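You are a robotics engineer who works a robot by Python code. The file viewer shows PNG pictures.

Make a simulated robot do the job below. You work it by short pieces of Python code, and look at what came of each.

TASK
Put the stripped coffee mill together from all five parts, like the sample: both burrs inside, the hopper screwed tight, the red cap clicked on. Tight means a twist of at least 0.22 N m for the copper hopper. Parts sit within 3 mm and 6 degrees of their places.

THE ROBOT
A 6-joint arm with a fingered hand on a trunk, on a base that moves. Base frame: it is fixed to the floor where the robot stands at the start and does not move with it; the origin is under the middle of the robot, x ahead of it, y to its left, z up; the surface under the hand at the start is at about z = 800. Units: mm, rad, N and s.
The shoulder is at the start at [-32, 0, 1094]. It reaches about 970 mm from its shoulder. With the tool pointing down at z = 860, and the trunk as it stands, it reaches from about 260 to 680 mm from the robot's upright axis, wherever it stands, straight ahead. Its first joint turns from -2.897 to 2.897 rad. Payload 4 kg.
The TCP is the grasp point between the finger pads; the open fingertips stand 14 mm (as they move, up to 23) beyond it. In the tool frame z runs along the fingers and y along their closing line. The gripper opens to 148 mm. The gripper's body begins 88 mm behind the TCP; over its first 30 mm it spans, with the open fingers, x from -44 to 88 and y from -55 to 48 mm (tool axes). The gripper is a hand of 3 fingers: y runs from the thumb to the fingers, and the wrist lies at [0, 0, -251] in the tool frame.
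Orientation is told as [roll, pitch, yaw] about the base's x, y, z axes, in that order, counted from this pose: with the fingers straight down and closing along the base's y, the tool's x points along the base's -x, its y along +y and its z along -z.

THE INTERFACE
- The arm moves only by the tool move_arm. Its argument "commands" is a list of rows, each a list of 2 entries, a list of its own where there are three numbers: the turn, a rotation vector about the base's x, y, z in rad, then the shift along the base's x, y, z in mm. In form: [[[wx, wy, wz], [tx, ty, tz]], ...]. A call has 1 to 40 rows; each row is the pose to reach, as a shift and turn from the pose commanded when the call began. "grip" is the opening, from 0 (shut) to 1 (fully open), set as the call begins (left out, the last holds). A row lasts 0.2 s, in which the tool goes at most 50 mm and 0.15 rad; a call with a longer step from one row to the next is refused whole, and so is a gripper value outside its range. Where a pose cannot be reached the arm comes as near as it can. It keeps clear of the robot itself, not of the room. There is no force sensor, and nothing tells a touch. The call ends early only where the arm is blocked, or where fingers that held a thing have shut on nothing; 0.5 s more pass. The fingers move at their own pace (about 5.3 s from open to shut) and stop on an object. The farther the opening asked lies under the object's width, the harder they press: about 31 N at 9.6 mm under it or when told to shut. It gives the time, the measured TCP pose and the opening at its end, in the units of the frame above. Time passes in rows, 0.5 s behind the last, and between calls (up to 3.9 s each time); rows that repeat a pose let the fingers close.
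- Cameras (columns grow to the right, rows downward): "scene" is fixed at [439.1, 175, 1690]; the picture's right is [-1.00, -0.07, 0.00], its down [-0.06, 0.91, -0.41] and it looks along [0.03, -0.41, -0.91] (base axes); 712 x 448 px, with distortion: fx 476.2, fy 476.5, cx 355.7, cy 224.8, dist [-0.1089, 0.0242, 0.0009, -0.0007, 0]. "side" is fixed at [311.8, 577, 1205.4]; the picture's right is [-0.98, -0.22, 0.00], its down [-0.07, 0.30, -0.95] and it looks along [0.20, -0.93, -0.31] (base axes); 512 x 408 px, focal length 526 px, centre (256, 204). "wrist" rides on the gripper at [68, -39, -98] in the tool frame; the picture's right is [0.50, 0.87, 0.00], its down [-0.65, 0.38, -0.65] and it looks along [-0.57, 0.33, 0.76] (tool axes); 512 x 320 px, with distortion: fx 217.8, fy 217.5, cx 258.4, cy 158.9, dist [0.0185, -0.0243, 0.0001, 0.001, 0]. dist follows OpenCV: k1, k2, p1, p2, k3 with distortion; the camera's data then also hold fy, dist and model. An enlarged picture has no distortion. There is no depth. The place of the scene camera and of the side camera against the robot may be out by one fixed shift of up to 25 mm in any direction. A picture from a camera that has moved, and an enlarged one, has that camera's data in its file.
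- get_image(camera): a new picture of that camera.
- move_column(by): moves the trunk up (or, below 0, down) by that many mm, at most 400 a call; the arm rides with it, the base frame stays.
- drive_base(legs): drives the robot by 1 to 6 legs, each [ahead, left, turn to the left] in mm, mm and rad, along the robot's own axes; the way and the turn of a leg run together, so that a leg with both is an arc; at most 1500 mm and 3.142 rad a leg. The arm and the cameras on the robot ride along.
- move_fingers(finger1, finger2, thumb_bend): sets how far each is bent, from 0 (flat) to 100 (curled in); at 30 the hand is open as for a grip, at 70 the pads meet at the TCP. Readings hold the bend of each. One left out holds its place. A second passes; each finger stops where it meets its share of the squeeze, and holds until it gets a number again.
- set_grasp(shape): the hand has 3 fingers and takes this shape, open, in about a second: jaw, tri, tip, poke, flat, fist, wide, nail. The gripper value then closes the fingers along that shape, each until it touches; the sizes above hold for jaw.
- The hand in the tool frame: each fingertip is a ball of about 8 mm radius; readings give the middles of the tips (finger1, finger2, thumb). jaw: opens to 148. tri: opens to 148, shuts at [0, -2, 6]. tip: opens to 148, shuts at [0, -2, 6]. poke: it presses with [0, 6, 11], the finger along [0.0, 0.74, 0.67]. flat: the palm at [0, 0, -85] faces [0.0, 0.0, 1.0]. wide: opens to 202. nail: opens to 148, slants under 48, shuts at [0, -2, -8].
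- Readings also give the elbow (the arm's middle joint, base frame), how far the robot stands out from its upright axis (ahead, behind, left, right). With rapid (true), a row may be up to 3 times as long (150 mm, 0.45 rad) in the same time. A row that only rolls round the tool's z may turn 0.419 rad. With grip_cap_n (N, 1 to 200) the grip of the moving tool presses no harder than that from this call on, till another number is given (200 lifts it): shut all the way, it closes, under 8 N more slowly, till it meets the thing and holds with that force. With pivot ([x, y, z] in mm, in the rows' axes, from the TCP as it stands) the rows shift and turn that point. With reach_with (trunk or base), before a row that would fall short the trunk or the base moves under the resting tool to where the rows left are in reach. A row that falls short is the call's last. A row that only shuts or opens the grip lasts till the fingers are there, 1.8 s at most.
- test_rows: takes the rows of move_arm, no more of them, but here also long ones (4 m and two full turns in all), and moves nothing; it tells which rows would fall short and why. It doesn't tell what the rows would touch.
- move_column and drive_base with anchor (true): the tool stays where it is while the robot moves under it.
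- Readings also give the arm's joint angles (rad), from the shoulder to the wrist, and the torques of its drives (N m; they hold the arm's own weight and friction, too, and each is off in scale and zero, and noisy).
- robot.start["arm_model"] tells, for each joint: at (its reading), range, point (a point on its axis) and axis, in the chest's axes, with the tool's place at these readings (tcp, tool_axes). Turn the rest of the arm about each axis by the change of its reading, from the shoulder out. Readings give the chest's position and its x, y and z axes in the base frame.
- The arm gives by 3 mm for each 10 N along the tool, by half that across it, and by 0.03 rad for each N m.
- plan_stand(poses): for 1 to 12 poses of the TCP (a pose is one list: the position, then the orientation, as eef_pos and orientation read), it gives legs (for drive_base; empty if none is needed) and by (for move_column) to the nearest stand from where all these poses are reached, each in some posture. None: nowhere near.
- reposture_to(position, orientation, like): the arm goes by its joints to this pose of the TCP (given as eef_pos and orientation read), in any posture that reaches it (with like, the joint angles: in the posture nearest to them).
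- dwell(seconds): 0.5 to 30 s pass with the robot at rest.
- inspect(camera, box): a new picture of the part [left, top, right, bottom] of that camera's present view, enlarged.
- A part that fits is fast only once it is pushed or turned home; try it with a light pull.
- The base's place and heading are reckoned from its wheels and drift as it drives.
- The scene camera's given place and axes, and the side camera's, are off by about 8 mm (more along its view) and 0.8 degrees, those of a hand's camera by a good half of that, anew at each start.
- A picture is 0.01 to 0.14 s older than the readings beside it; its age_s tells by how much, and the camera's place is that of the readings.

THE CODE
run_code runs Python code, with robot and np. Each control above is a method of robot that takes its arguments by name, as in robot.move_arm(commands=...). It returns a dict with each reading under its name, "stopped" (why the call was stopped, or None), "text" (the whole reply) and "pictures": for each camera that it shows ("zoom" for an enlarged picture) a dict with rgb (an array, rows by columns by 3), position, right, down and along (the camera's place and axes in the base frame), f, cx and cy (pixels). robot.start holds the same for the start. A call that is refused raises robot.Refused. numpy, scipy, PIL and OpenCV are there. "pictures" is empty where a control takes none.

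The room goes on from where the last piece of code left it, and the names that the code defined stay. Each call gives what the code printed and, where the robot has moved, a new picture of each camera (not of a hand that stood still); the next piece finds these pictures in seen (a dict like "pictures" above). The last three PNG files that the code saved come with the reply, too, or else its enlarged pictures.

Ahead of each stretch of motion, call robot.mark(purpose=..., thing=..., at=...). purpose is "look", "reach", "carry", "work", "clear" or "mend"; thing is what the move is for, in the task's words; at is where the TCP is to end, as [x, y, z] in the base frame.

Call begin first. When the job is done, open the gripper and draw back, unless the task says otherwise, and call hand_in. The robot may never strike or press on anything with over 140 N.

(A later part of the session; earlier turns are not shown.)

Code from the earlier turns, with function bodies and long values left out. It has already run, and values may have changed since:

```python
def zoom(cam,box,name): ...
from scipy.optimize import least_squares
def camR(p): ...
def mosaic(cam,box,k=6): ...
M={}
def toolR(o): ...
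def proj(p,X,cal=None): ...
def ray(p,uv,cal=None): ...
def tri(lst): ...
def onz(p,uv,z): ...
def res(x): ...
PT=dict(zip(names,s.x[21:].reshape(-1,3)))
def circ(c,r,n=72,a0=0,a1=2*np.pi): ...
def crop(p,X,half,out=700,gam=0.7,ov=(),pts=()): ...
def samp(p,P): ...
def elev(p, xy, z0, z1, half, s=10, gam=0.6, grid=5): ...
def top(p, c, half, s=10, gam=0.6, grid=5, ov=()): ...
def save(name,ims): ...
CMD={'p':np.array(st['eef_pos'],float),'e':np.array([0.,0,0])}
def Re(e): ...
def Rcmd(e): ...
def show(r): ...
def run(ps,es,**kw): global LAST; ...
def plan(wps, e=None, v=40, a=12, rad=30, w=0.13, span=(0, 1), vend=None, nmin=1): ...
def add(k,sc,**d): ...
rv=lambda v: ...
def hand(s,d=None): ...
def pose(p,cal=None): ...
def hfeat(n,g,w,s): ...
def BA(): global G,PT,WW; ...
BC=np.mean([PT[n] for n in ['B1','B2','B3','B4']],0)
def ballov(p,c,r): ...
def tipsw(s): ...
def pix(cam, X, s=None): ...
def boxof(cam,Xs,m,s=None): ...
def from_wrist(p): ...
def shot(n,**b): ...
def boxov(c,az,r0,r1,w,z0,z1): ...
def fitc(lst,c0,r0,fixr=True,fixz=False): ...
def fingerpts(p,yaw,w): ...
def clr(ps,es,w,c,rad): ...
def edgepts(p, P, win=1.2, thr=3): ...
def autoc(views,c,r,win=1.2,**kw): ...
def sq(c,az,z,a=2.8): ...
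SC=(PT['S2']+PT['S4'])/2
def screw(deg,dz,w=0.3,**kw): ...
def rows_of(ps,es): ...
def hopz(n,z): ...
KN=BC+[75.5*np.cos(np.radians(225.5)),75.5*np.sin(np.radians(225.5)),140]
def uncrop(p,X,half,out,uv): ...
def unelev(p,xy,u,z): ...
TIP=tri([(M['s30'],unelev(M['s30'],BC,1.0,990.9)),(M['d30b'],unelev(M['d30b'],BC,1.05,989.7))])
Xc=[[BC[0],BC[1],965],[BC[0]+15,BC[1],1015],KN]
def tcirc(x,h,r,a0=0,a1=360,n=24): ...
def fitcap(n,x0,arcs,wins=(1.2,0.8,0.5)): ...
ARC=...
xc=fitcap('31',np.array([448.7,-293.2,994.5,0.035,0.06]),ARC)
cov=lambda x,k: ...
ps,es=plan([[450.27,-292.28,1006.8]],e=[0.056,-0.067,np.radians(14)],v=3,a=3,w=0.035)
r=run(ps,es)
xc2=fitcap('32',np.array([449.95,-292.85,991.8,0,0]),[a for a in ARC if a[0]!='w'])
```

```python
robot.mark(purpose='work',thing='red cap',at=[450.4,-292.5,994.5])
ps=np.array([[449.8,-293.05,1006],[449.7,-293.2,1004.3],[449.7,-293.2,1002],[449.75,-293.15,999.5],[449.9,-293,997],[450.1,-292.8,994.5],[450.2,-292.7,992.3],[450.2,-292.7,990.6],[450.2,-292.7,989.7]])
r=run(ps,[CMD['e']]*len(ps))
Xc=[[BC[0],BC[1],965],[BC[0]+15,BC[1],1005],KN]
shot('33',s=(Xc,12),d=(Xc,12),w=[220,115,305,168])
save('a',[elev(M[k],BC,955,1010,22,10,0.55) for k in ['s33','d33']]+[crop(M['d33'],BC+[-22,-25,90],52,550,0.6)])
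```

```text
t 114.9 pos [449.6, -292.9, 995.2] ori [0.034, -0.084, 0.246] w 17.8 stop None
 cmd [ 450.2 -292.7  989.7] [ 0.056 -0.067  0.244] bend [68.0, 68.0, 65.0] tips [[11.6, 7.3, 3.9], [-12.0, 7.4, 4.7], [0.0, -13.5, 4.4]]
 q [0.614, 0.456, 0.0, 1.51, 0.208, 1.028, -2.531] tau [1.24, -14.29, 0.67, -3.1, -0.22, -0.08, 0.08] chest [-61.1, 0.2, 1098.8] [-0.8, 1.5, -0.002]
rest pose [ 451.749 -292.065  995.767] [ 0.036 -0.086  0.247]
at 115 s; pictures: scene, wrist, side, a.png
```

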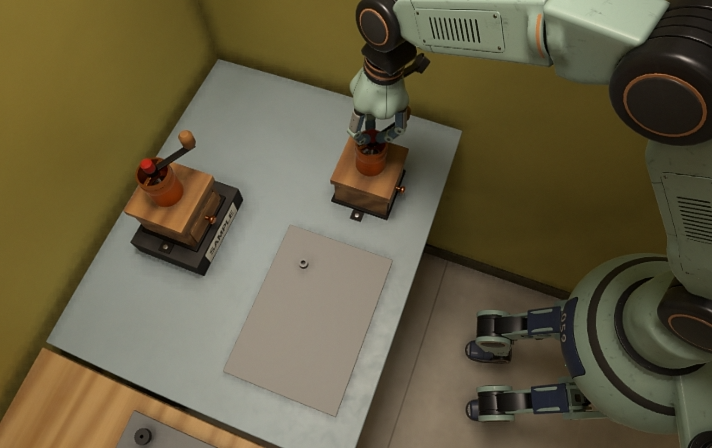

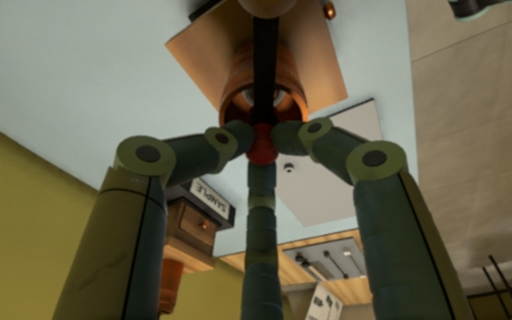

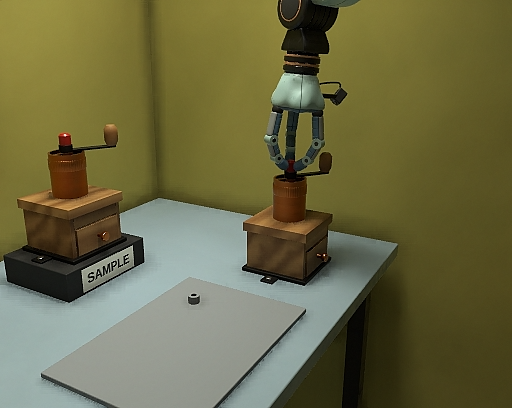

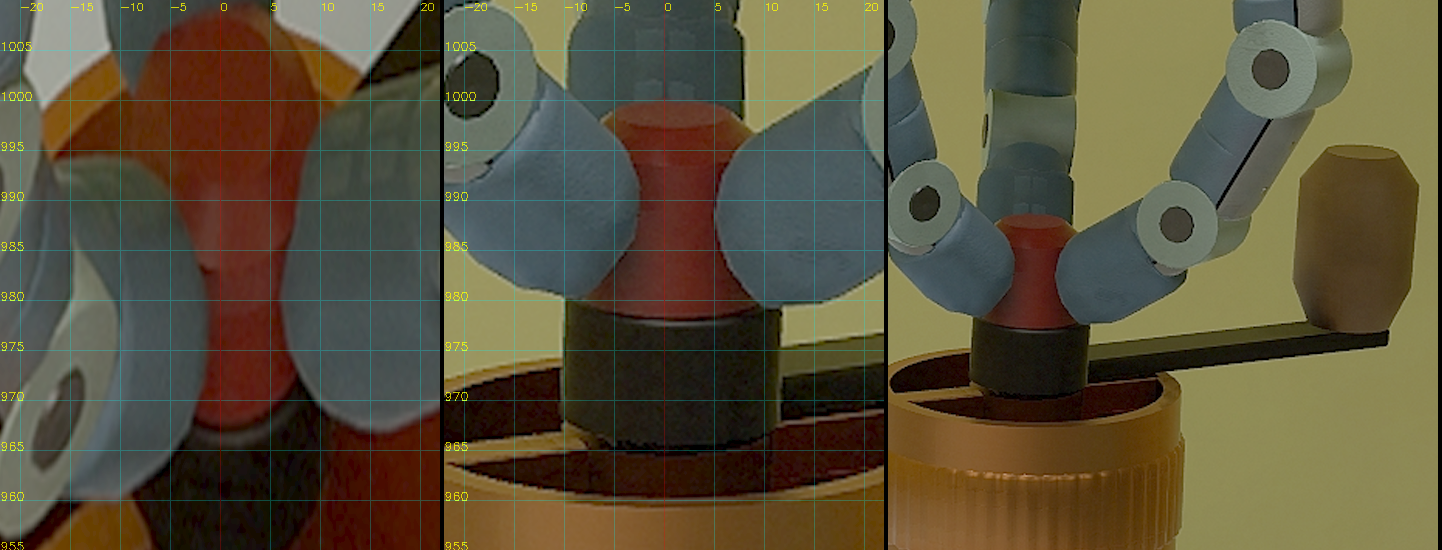

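```python
print(fitcap('33',np.array([449.9,-292.7,980.5,0,0]),[('s',0,9.45,75,130),('s',18,6,0,360),('s',15,9.42,215,235),('s',15,9.42,320,370),('d',0,9.45,60,140),('d',18,6,0,360)]))
ps,es=plan([[450.6,-292.4,983.5]],v=2,a=1.5)
r=run(ps,es,grip_cap_n=200)
shot('34',s=(Xc,12),d=(Xc,12),w=[220,115,305,168])
ARC2=[('s',0,9.45,75,130),('s',18,6,0,360),('s',15,9.42,215,235),('s',15,9.42,320,370),('d',0,9.45,60,140),('d',18,6,0,360)]
fitcap('34',np.array([450.2,-292.5,979.9,0,0]),ARC2)
save('a',[elev(M[k],BC,955,1010,22,10,0.55) for k in ['s34','d34']]+[crop(M['d34'],BC+[-22,-25,90],52,550,0.6)])
```

```text
[ 450.318 -292.869  980.399    0.011   -0.002   -0.       0.      -0.   ] 0.09503379881543121 [25, 19, 16, 23, 17, 24]
[ 450.318 -292.869  980.399    0.011   -0.002   -0.       0.      -0.   ]
t 116.2 pos [450.6, -293.3, 992.3] ori [0.037, -0.084, 0.246] w 18.3 stop None
 cmd [ 450.6 -292.4  983.5] [ 0.056 -0.067  0.244] bend [68.0, 68.0, 65.0] tips [[11.4, 6.8, 4.0], [-10.5, 7.0, 3.4], [0.0, -13.5, 4.4]]
 q [0.613, 0.459, 0.0, 1.51, 0.208, 1.023, -2.531] tau [1.13, -9.06, 0.68, -0.61, -0.44, -0.33, 0.1] chest [-63.5, 0.4, 1097.3] [-0.8, 1.5, -0.002]
rest pose [ 450.944 -293.18   993.783] [ 0.035 -0.085  0.247]
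[ 450.36  -292.872  980.396    0.007   -0.001   -0.       0.       0.   ] 0.08611784696422184 [25, 19, 16, 18, 25, 24]
at 116 s; pictures: scene, wrist, side, a.png
```

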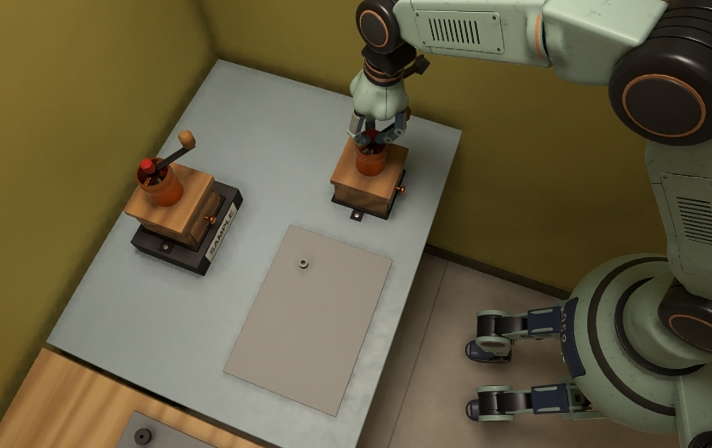

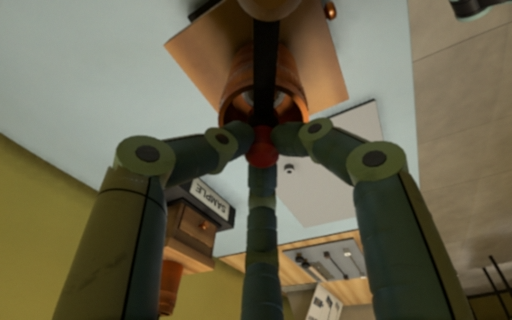

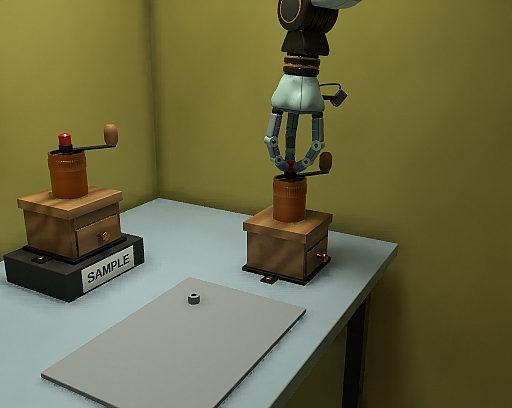

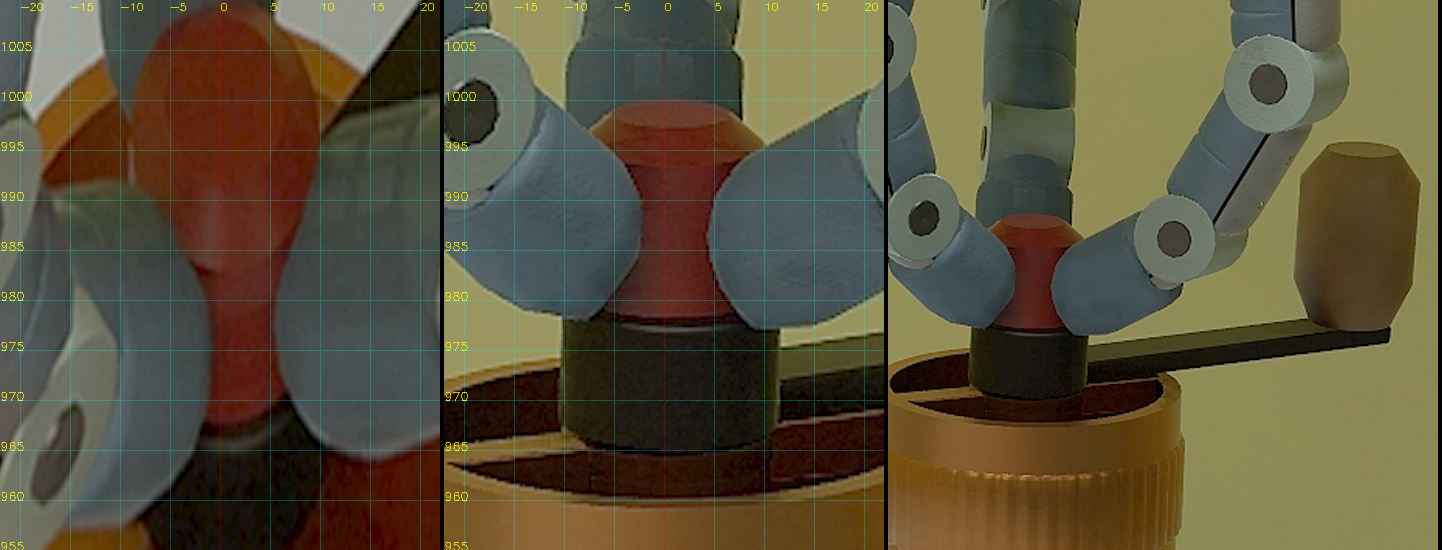

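```python
xs=fitcap('0',np.array([805.1,-179,1029.8,0,0]),[('s',0,9.45,80,190),('s',18,6,0,360),('s',15,9.42,230,400),('d',0,9.45,60,190),('d',18,6,220,380),('d',15,9.42,50,190)])
print('sample hub top',autoc([('s0',70,170),('d0',50,190)],[805.1,-179,1029.6],10.85,win=0.8))
print('sample hub bottom',autoc([('s0',90,170),('d0',50,150)],[805.1,-179,1018],10.85,win=0.8))
print('sample hopper top',autoc([('s0',-10,60),('s0',60,170),('d0',-10,60)],[805.1,-178.6,1017.6],28.8,win=0.8))
print('my hopper top',autoc([('s30',-60,200),('d30b',-70,20)],[450.8,-292.1,967.2],28.8,win=0.8))
print('sample knob',autoc([('s0',0,360),('d0',220,380)],PT['sknob'],6.98))
save('a',[elev(M['d0'],xs,1005.1,1055.1,22,12,0.55,grid=2),elev(M['d34'],[450.4,-292.8],955,1005,22,12,0.55,grid=2)])
```

```text
[ 804.717 -178.477 1029.255    0.071    0.078    0.      -0.       0.   ] 0.15686708863779 [24, 15, 7, 20, 9, 1]
sample hub top (array([ 808.031, -182.47 , 1029.255,   10.85 ]), np.float64(0.11), [3, 20])
sample hub bottom (array([ 804.851, -179.828, 1018.079,   10.85 ]), np.float64(0.15), [9, 24])
sample hopper top (array([ 805.665, -179.147, 1018.018,   28.8  ]), np.float64(0.07), [24, 24, 22])
my hopper top (array([ 450.638, -292.041,  967.369,   28.8  ]), np.float64(0.09), [25, 22])
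sample knob (array([ 750.724, -231.242, 1056.477,    6.98 ]), np.float64(0.06), [22, 25])
at 116 s; pictures: a.png
```

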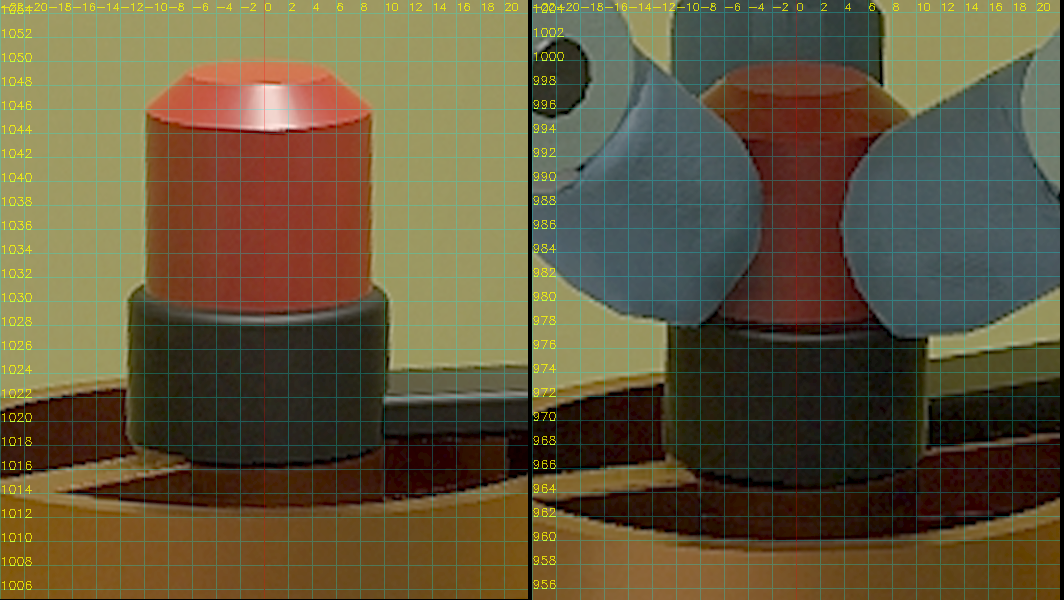

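```python
ps,es=plan([[450.5,-292.6,996.0]],v=3.5,a=2)
r=run(ps,es)
shot('35',s=(Xc,12),d=(Xc,12))
fitcap('35',np.array([450.4,-292.7,981.3,0,0]),ARC2,wins=(1.8,1.2,0.8,0.5))
save('a',[elev(M[k],BC,955,1010,22,10,0.5) for k in ['s35','d35']]+[crop(M['d35'],BC+[-22,-25,90],52,550,0.6)])
```

```text
t 117.7 pos [450.9, -292.9, 996.8] ori [0.041, -0.081, 0.244] w 18.3 stop None
 cmd [ 450.5 -292.6  996. ] [ 0.056 -0.067  0.244] bend [68.0, 68.0, 65.0] tips [[11.4, 6.8, 4.0], [-10.5, 7.0, 3.4], [0.0, -13.5, 4.4]]
 q [0.614, 0.454, 0.0, 1.506, 0.208, 1.038, -2.529] tau [1.66, -20.25, 0.58, -7.24, -0.12, -0.04, 0.1] chest [-62.1, 0.7, 1098.0] [-0.8, 1.5, -0.002]
rest pose [ 451.464 -292.902  997.139] [ 0.039 -0.081  0.244]
[ 450.602 -292.662  983.241    0.009   -0.007   -0.       0.       0.   ] 0.0809760954266445 [22, 18, 25, 17, 15, 24]
at 118 s; pictures: scene, wrist, side, a.png
```

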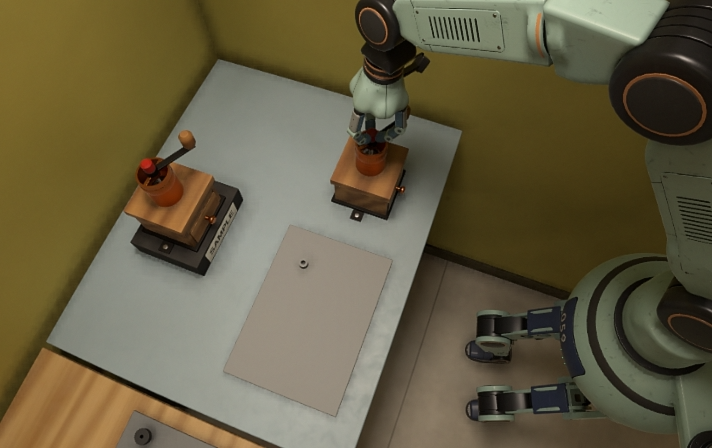

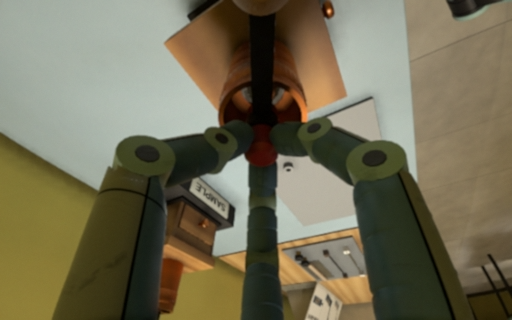

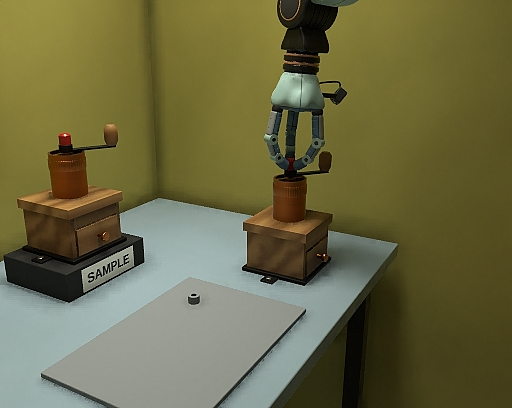

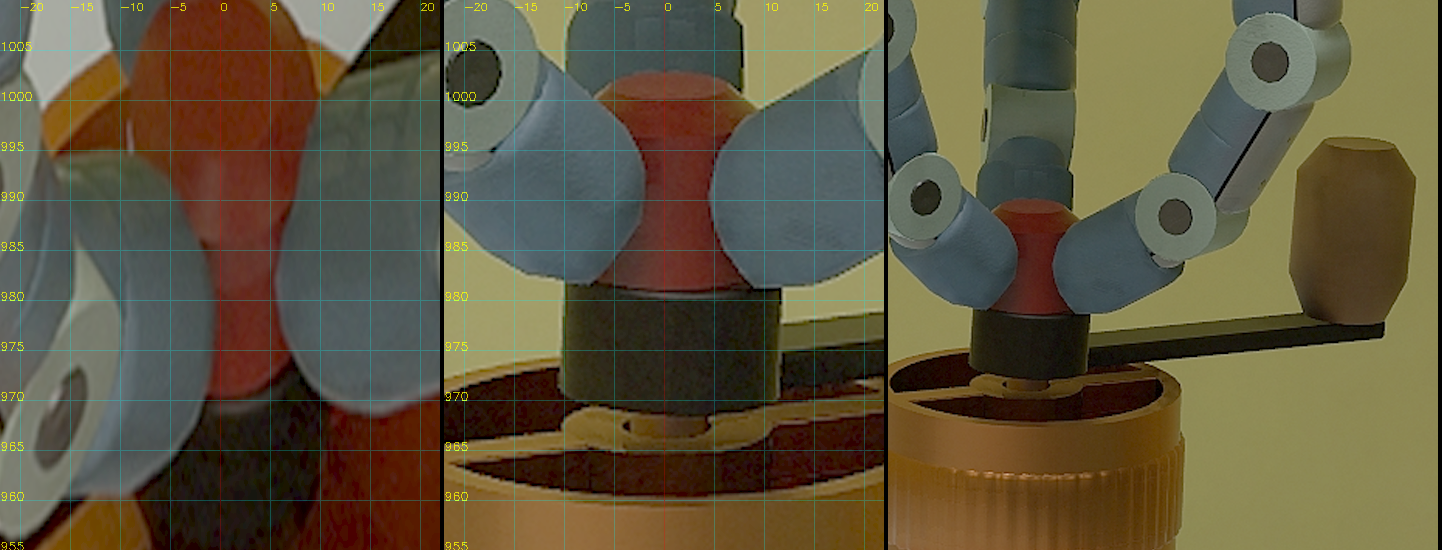

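```python
ps,es=plan([[450.6,-292.4,991.5]],v=2.5,a=2)
r=run(ps,es)
robot.mark(purpose='clear',thing='red cap',at=[410,-285,1130])
r=run([CMD['p']],[CMD['e']],grip=0.22)
ps,es=plan([[450.6,-292.4,1075],[410,-285,1130]],e=[0,0,np.radians(14)],v=24,a=5,rad=40,span=(0.2,1))
r=run(ps,es,grip=0.7)
Xf=[[BC[0],BC[1],885],[BC[0]+30,BC[1],1005],KN]
shot('36',s=(Xf,16),d=(Xf,12))
fitcap('36',np.array([450.5,-292.5,980.4,0,0]),[('s',0,9.45,30,150),('s',18,6,0,360),('s',15,9.42,190,350),('d',0,9.45,30,170),('d',18,6,0,360)])
x=autoc([('s36',0,360),('d36',200,360)],[397,-345,1003.5],6.98,win=2); print('knob',x)
print('hopper top',autoc([('s36',-60,200),('d36',-70,20)],[450.8,-292.1,967.2],28.8,win=0.8))
save('a',[crop(M['d36'],BC+[-22,-25,62],75,560,0.6),crop(M['d0'],SC+[-22,-25,62],75,560,0.6),crop(M['s36'],BC+[-22,-25,62],75,560,0.6)])
```

```text
t 118.6 pos [452.0, -293.7, 993.9] ori [0.039, -0.081, 0.246] w 18.3 stop None
 cmd [ 450.6 -292.4  991.5] [ 0.056 -0.067  0.244] bend [68.0, 68.0, 65.0] tips [[11.4, 6.8, 4.0], [-10.5, 7.0, 3.4], [0.0, -13.5, 4.4]]
 q [0.613, 0.459, 0.0, 1.508, 0.208, 1.03, -2.529] tau [1.6, -18.43, 0.6, -6.42, -0.13, -0.18, 0.13] chest [-62.2, 0.8, 1098.0] [-0.8, 1.5, -0.002]
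t 119.6 pos [451.4, -292.7, 991.7] ori [0.038, -0.08, 0.245] w 33.5 stop None
 cmd [ 450.6 -292.4  991.5] [ 0.056 -0.067  0.244] bend [62.0, 62.0, 61.0] tips [[19.8, 12.2, 4.9], [-21.2, 12.2, 6.3], [0.4, -23.3, 6.5]]
 q [0.613, 0.459, 0.0, 1.51, 0.206, 1.028, -2.529] tau [1.75, -20.12, 0.67, -6.64, -0.01, -0.12, 0.07] chest [-62.2, 0.7, 1098.0] [-0.8, 1.5, -0.002]
t 122.5 pos [410.1, -285.3, 1131.6] ori [0.001, -0.004, 0.245] w 102.7 stop None
 cmd [ 410. -285. 1130.] [0.    0.    0.244] bend [42.0, 42.0, 42.0] tips [[51.9, 29.8, 6.1], [-52.0, 29.8, 5.7], [-0.2, -60.1, 5.8]]
 q [0.632, 0.267, 0.0, 1.405, 0.101, 1.34, -2.466] tau [1.92, -16.75, 0.64, -7.11, -0.02, -0.14, 0.04] chest [-62.1, 0.7, 1098.0] [-0.8, 1.5, -0.002]
rest pose [ 410.494 -285.094 1130.75 ] [ 0.003 -0.007  0.246]
[ 451.185 -292.654  980.425    0.01     0.002    0.      -0.       0.   ] 0.06828624142286331 [17, 22, 21, 14, 24]
knob (array([ 397.049, -347.016, 1003.275,    6.98 ]), np.float64(0.09), [15, 25])
hopper top (array([ 450.705, -292.215,  967.315,   28.8  ]), np.float64(0.09), [25, 22])
at 122 s; pictures: scene, wrist, side, a.png
```

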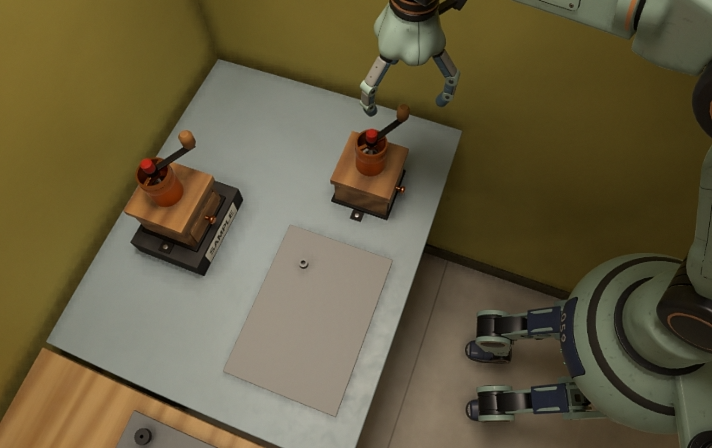

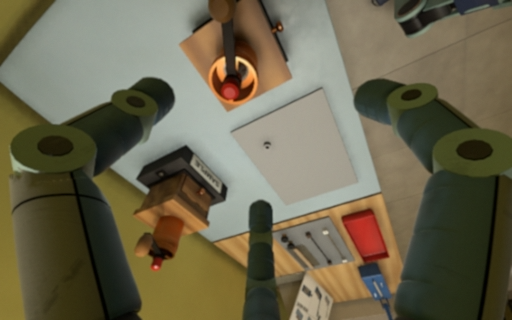

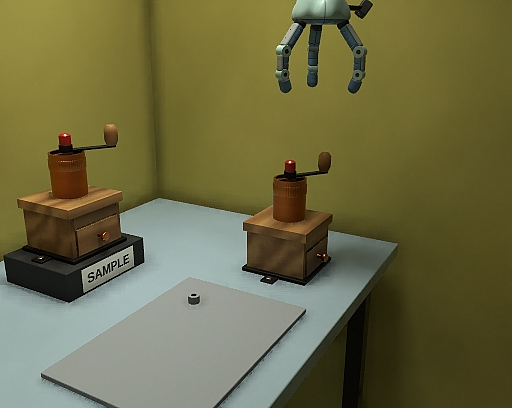

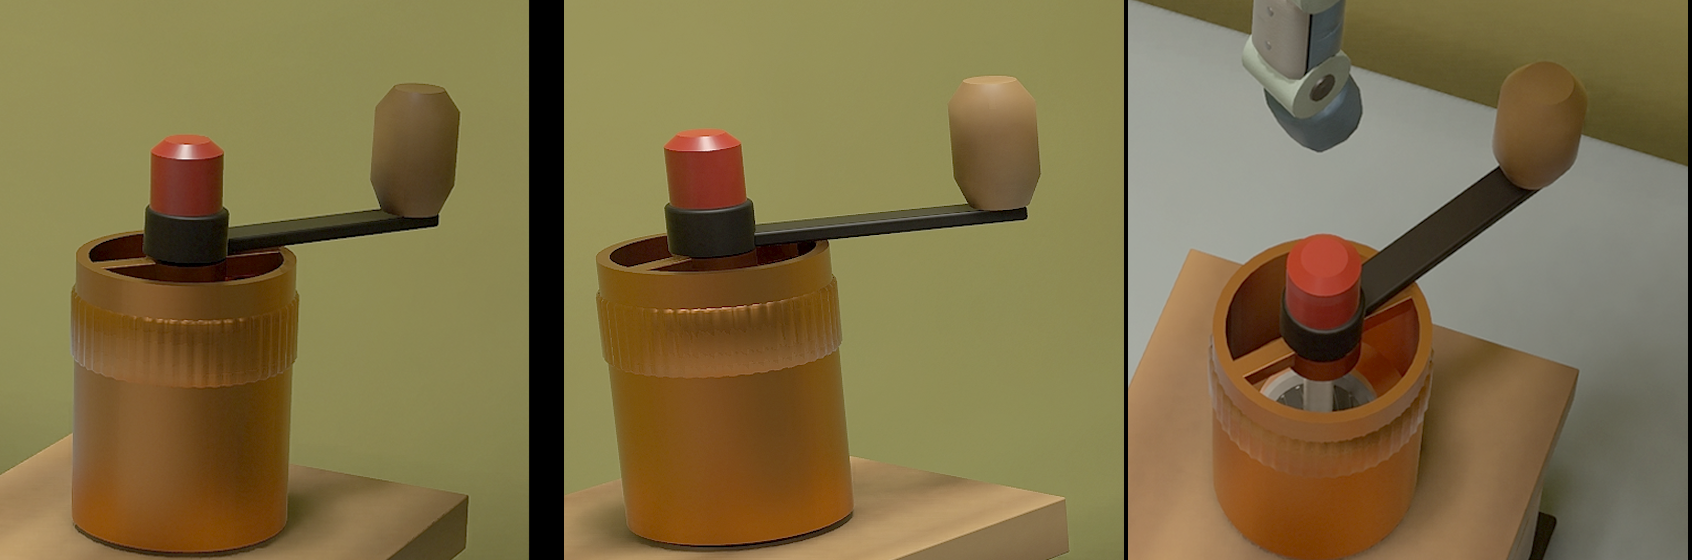

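Request:
hand_in()

```text
Handed in.
```

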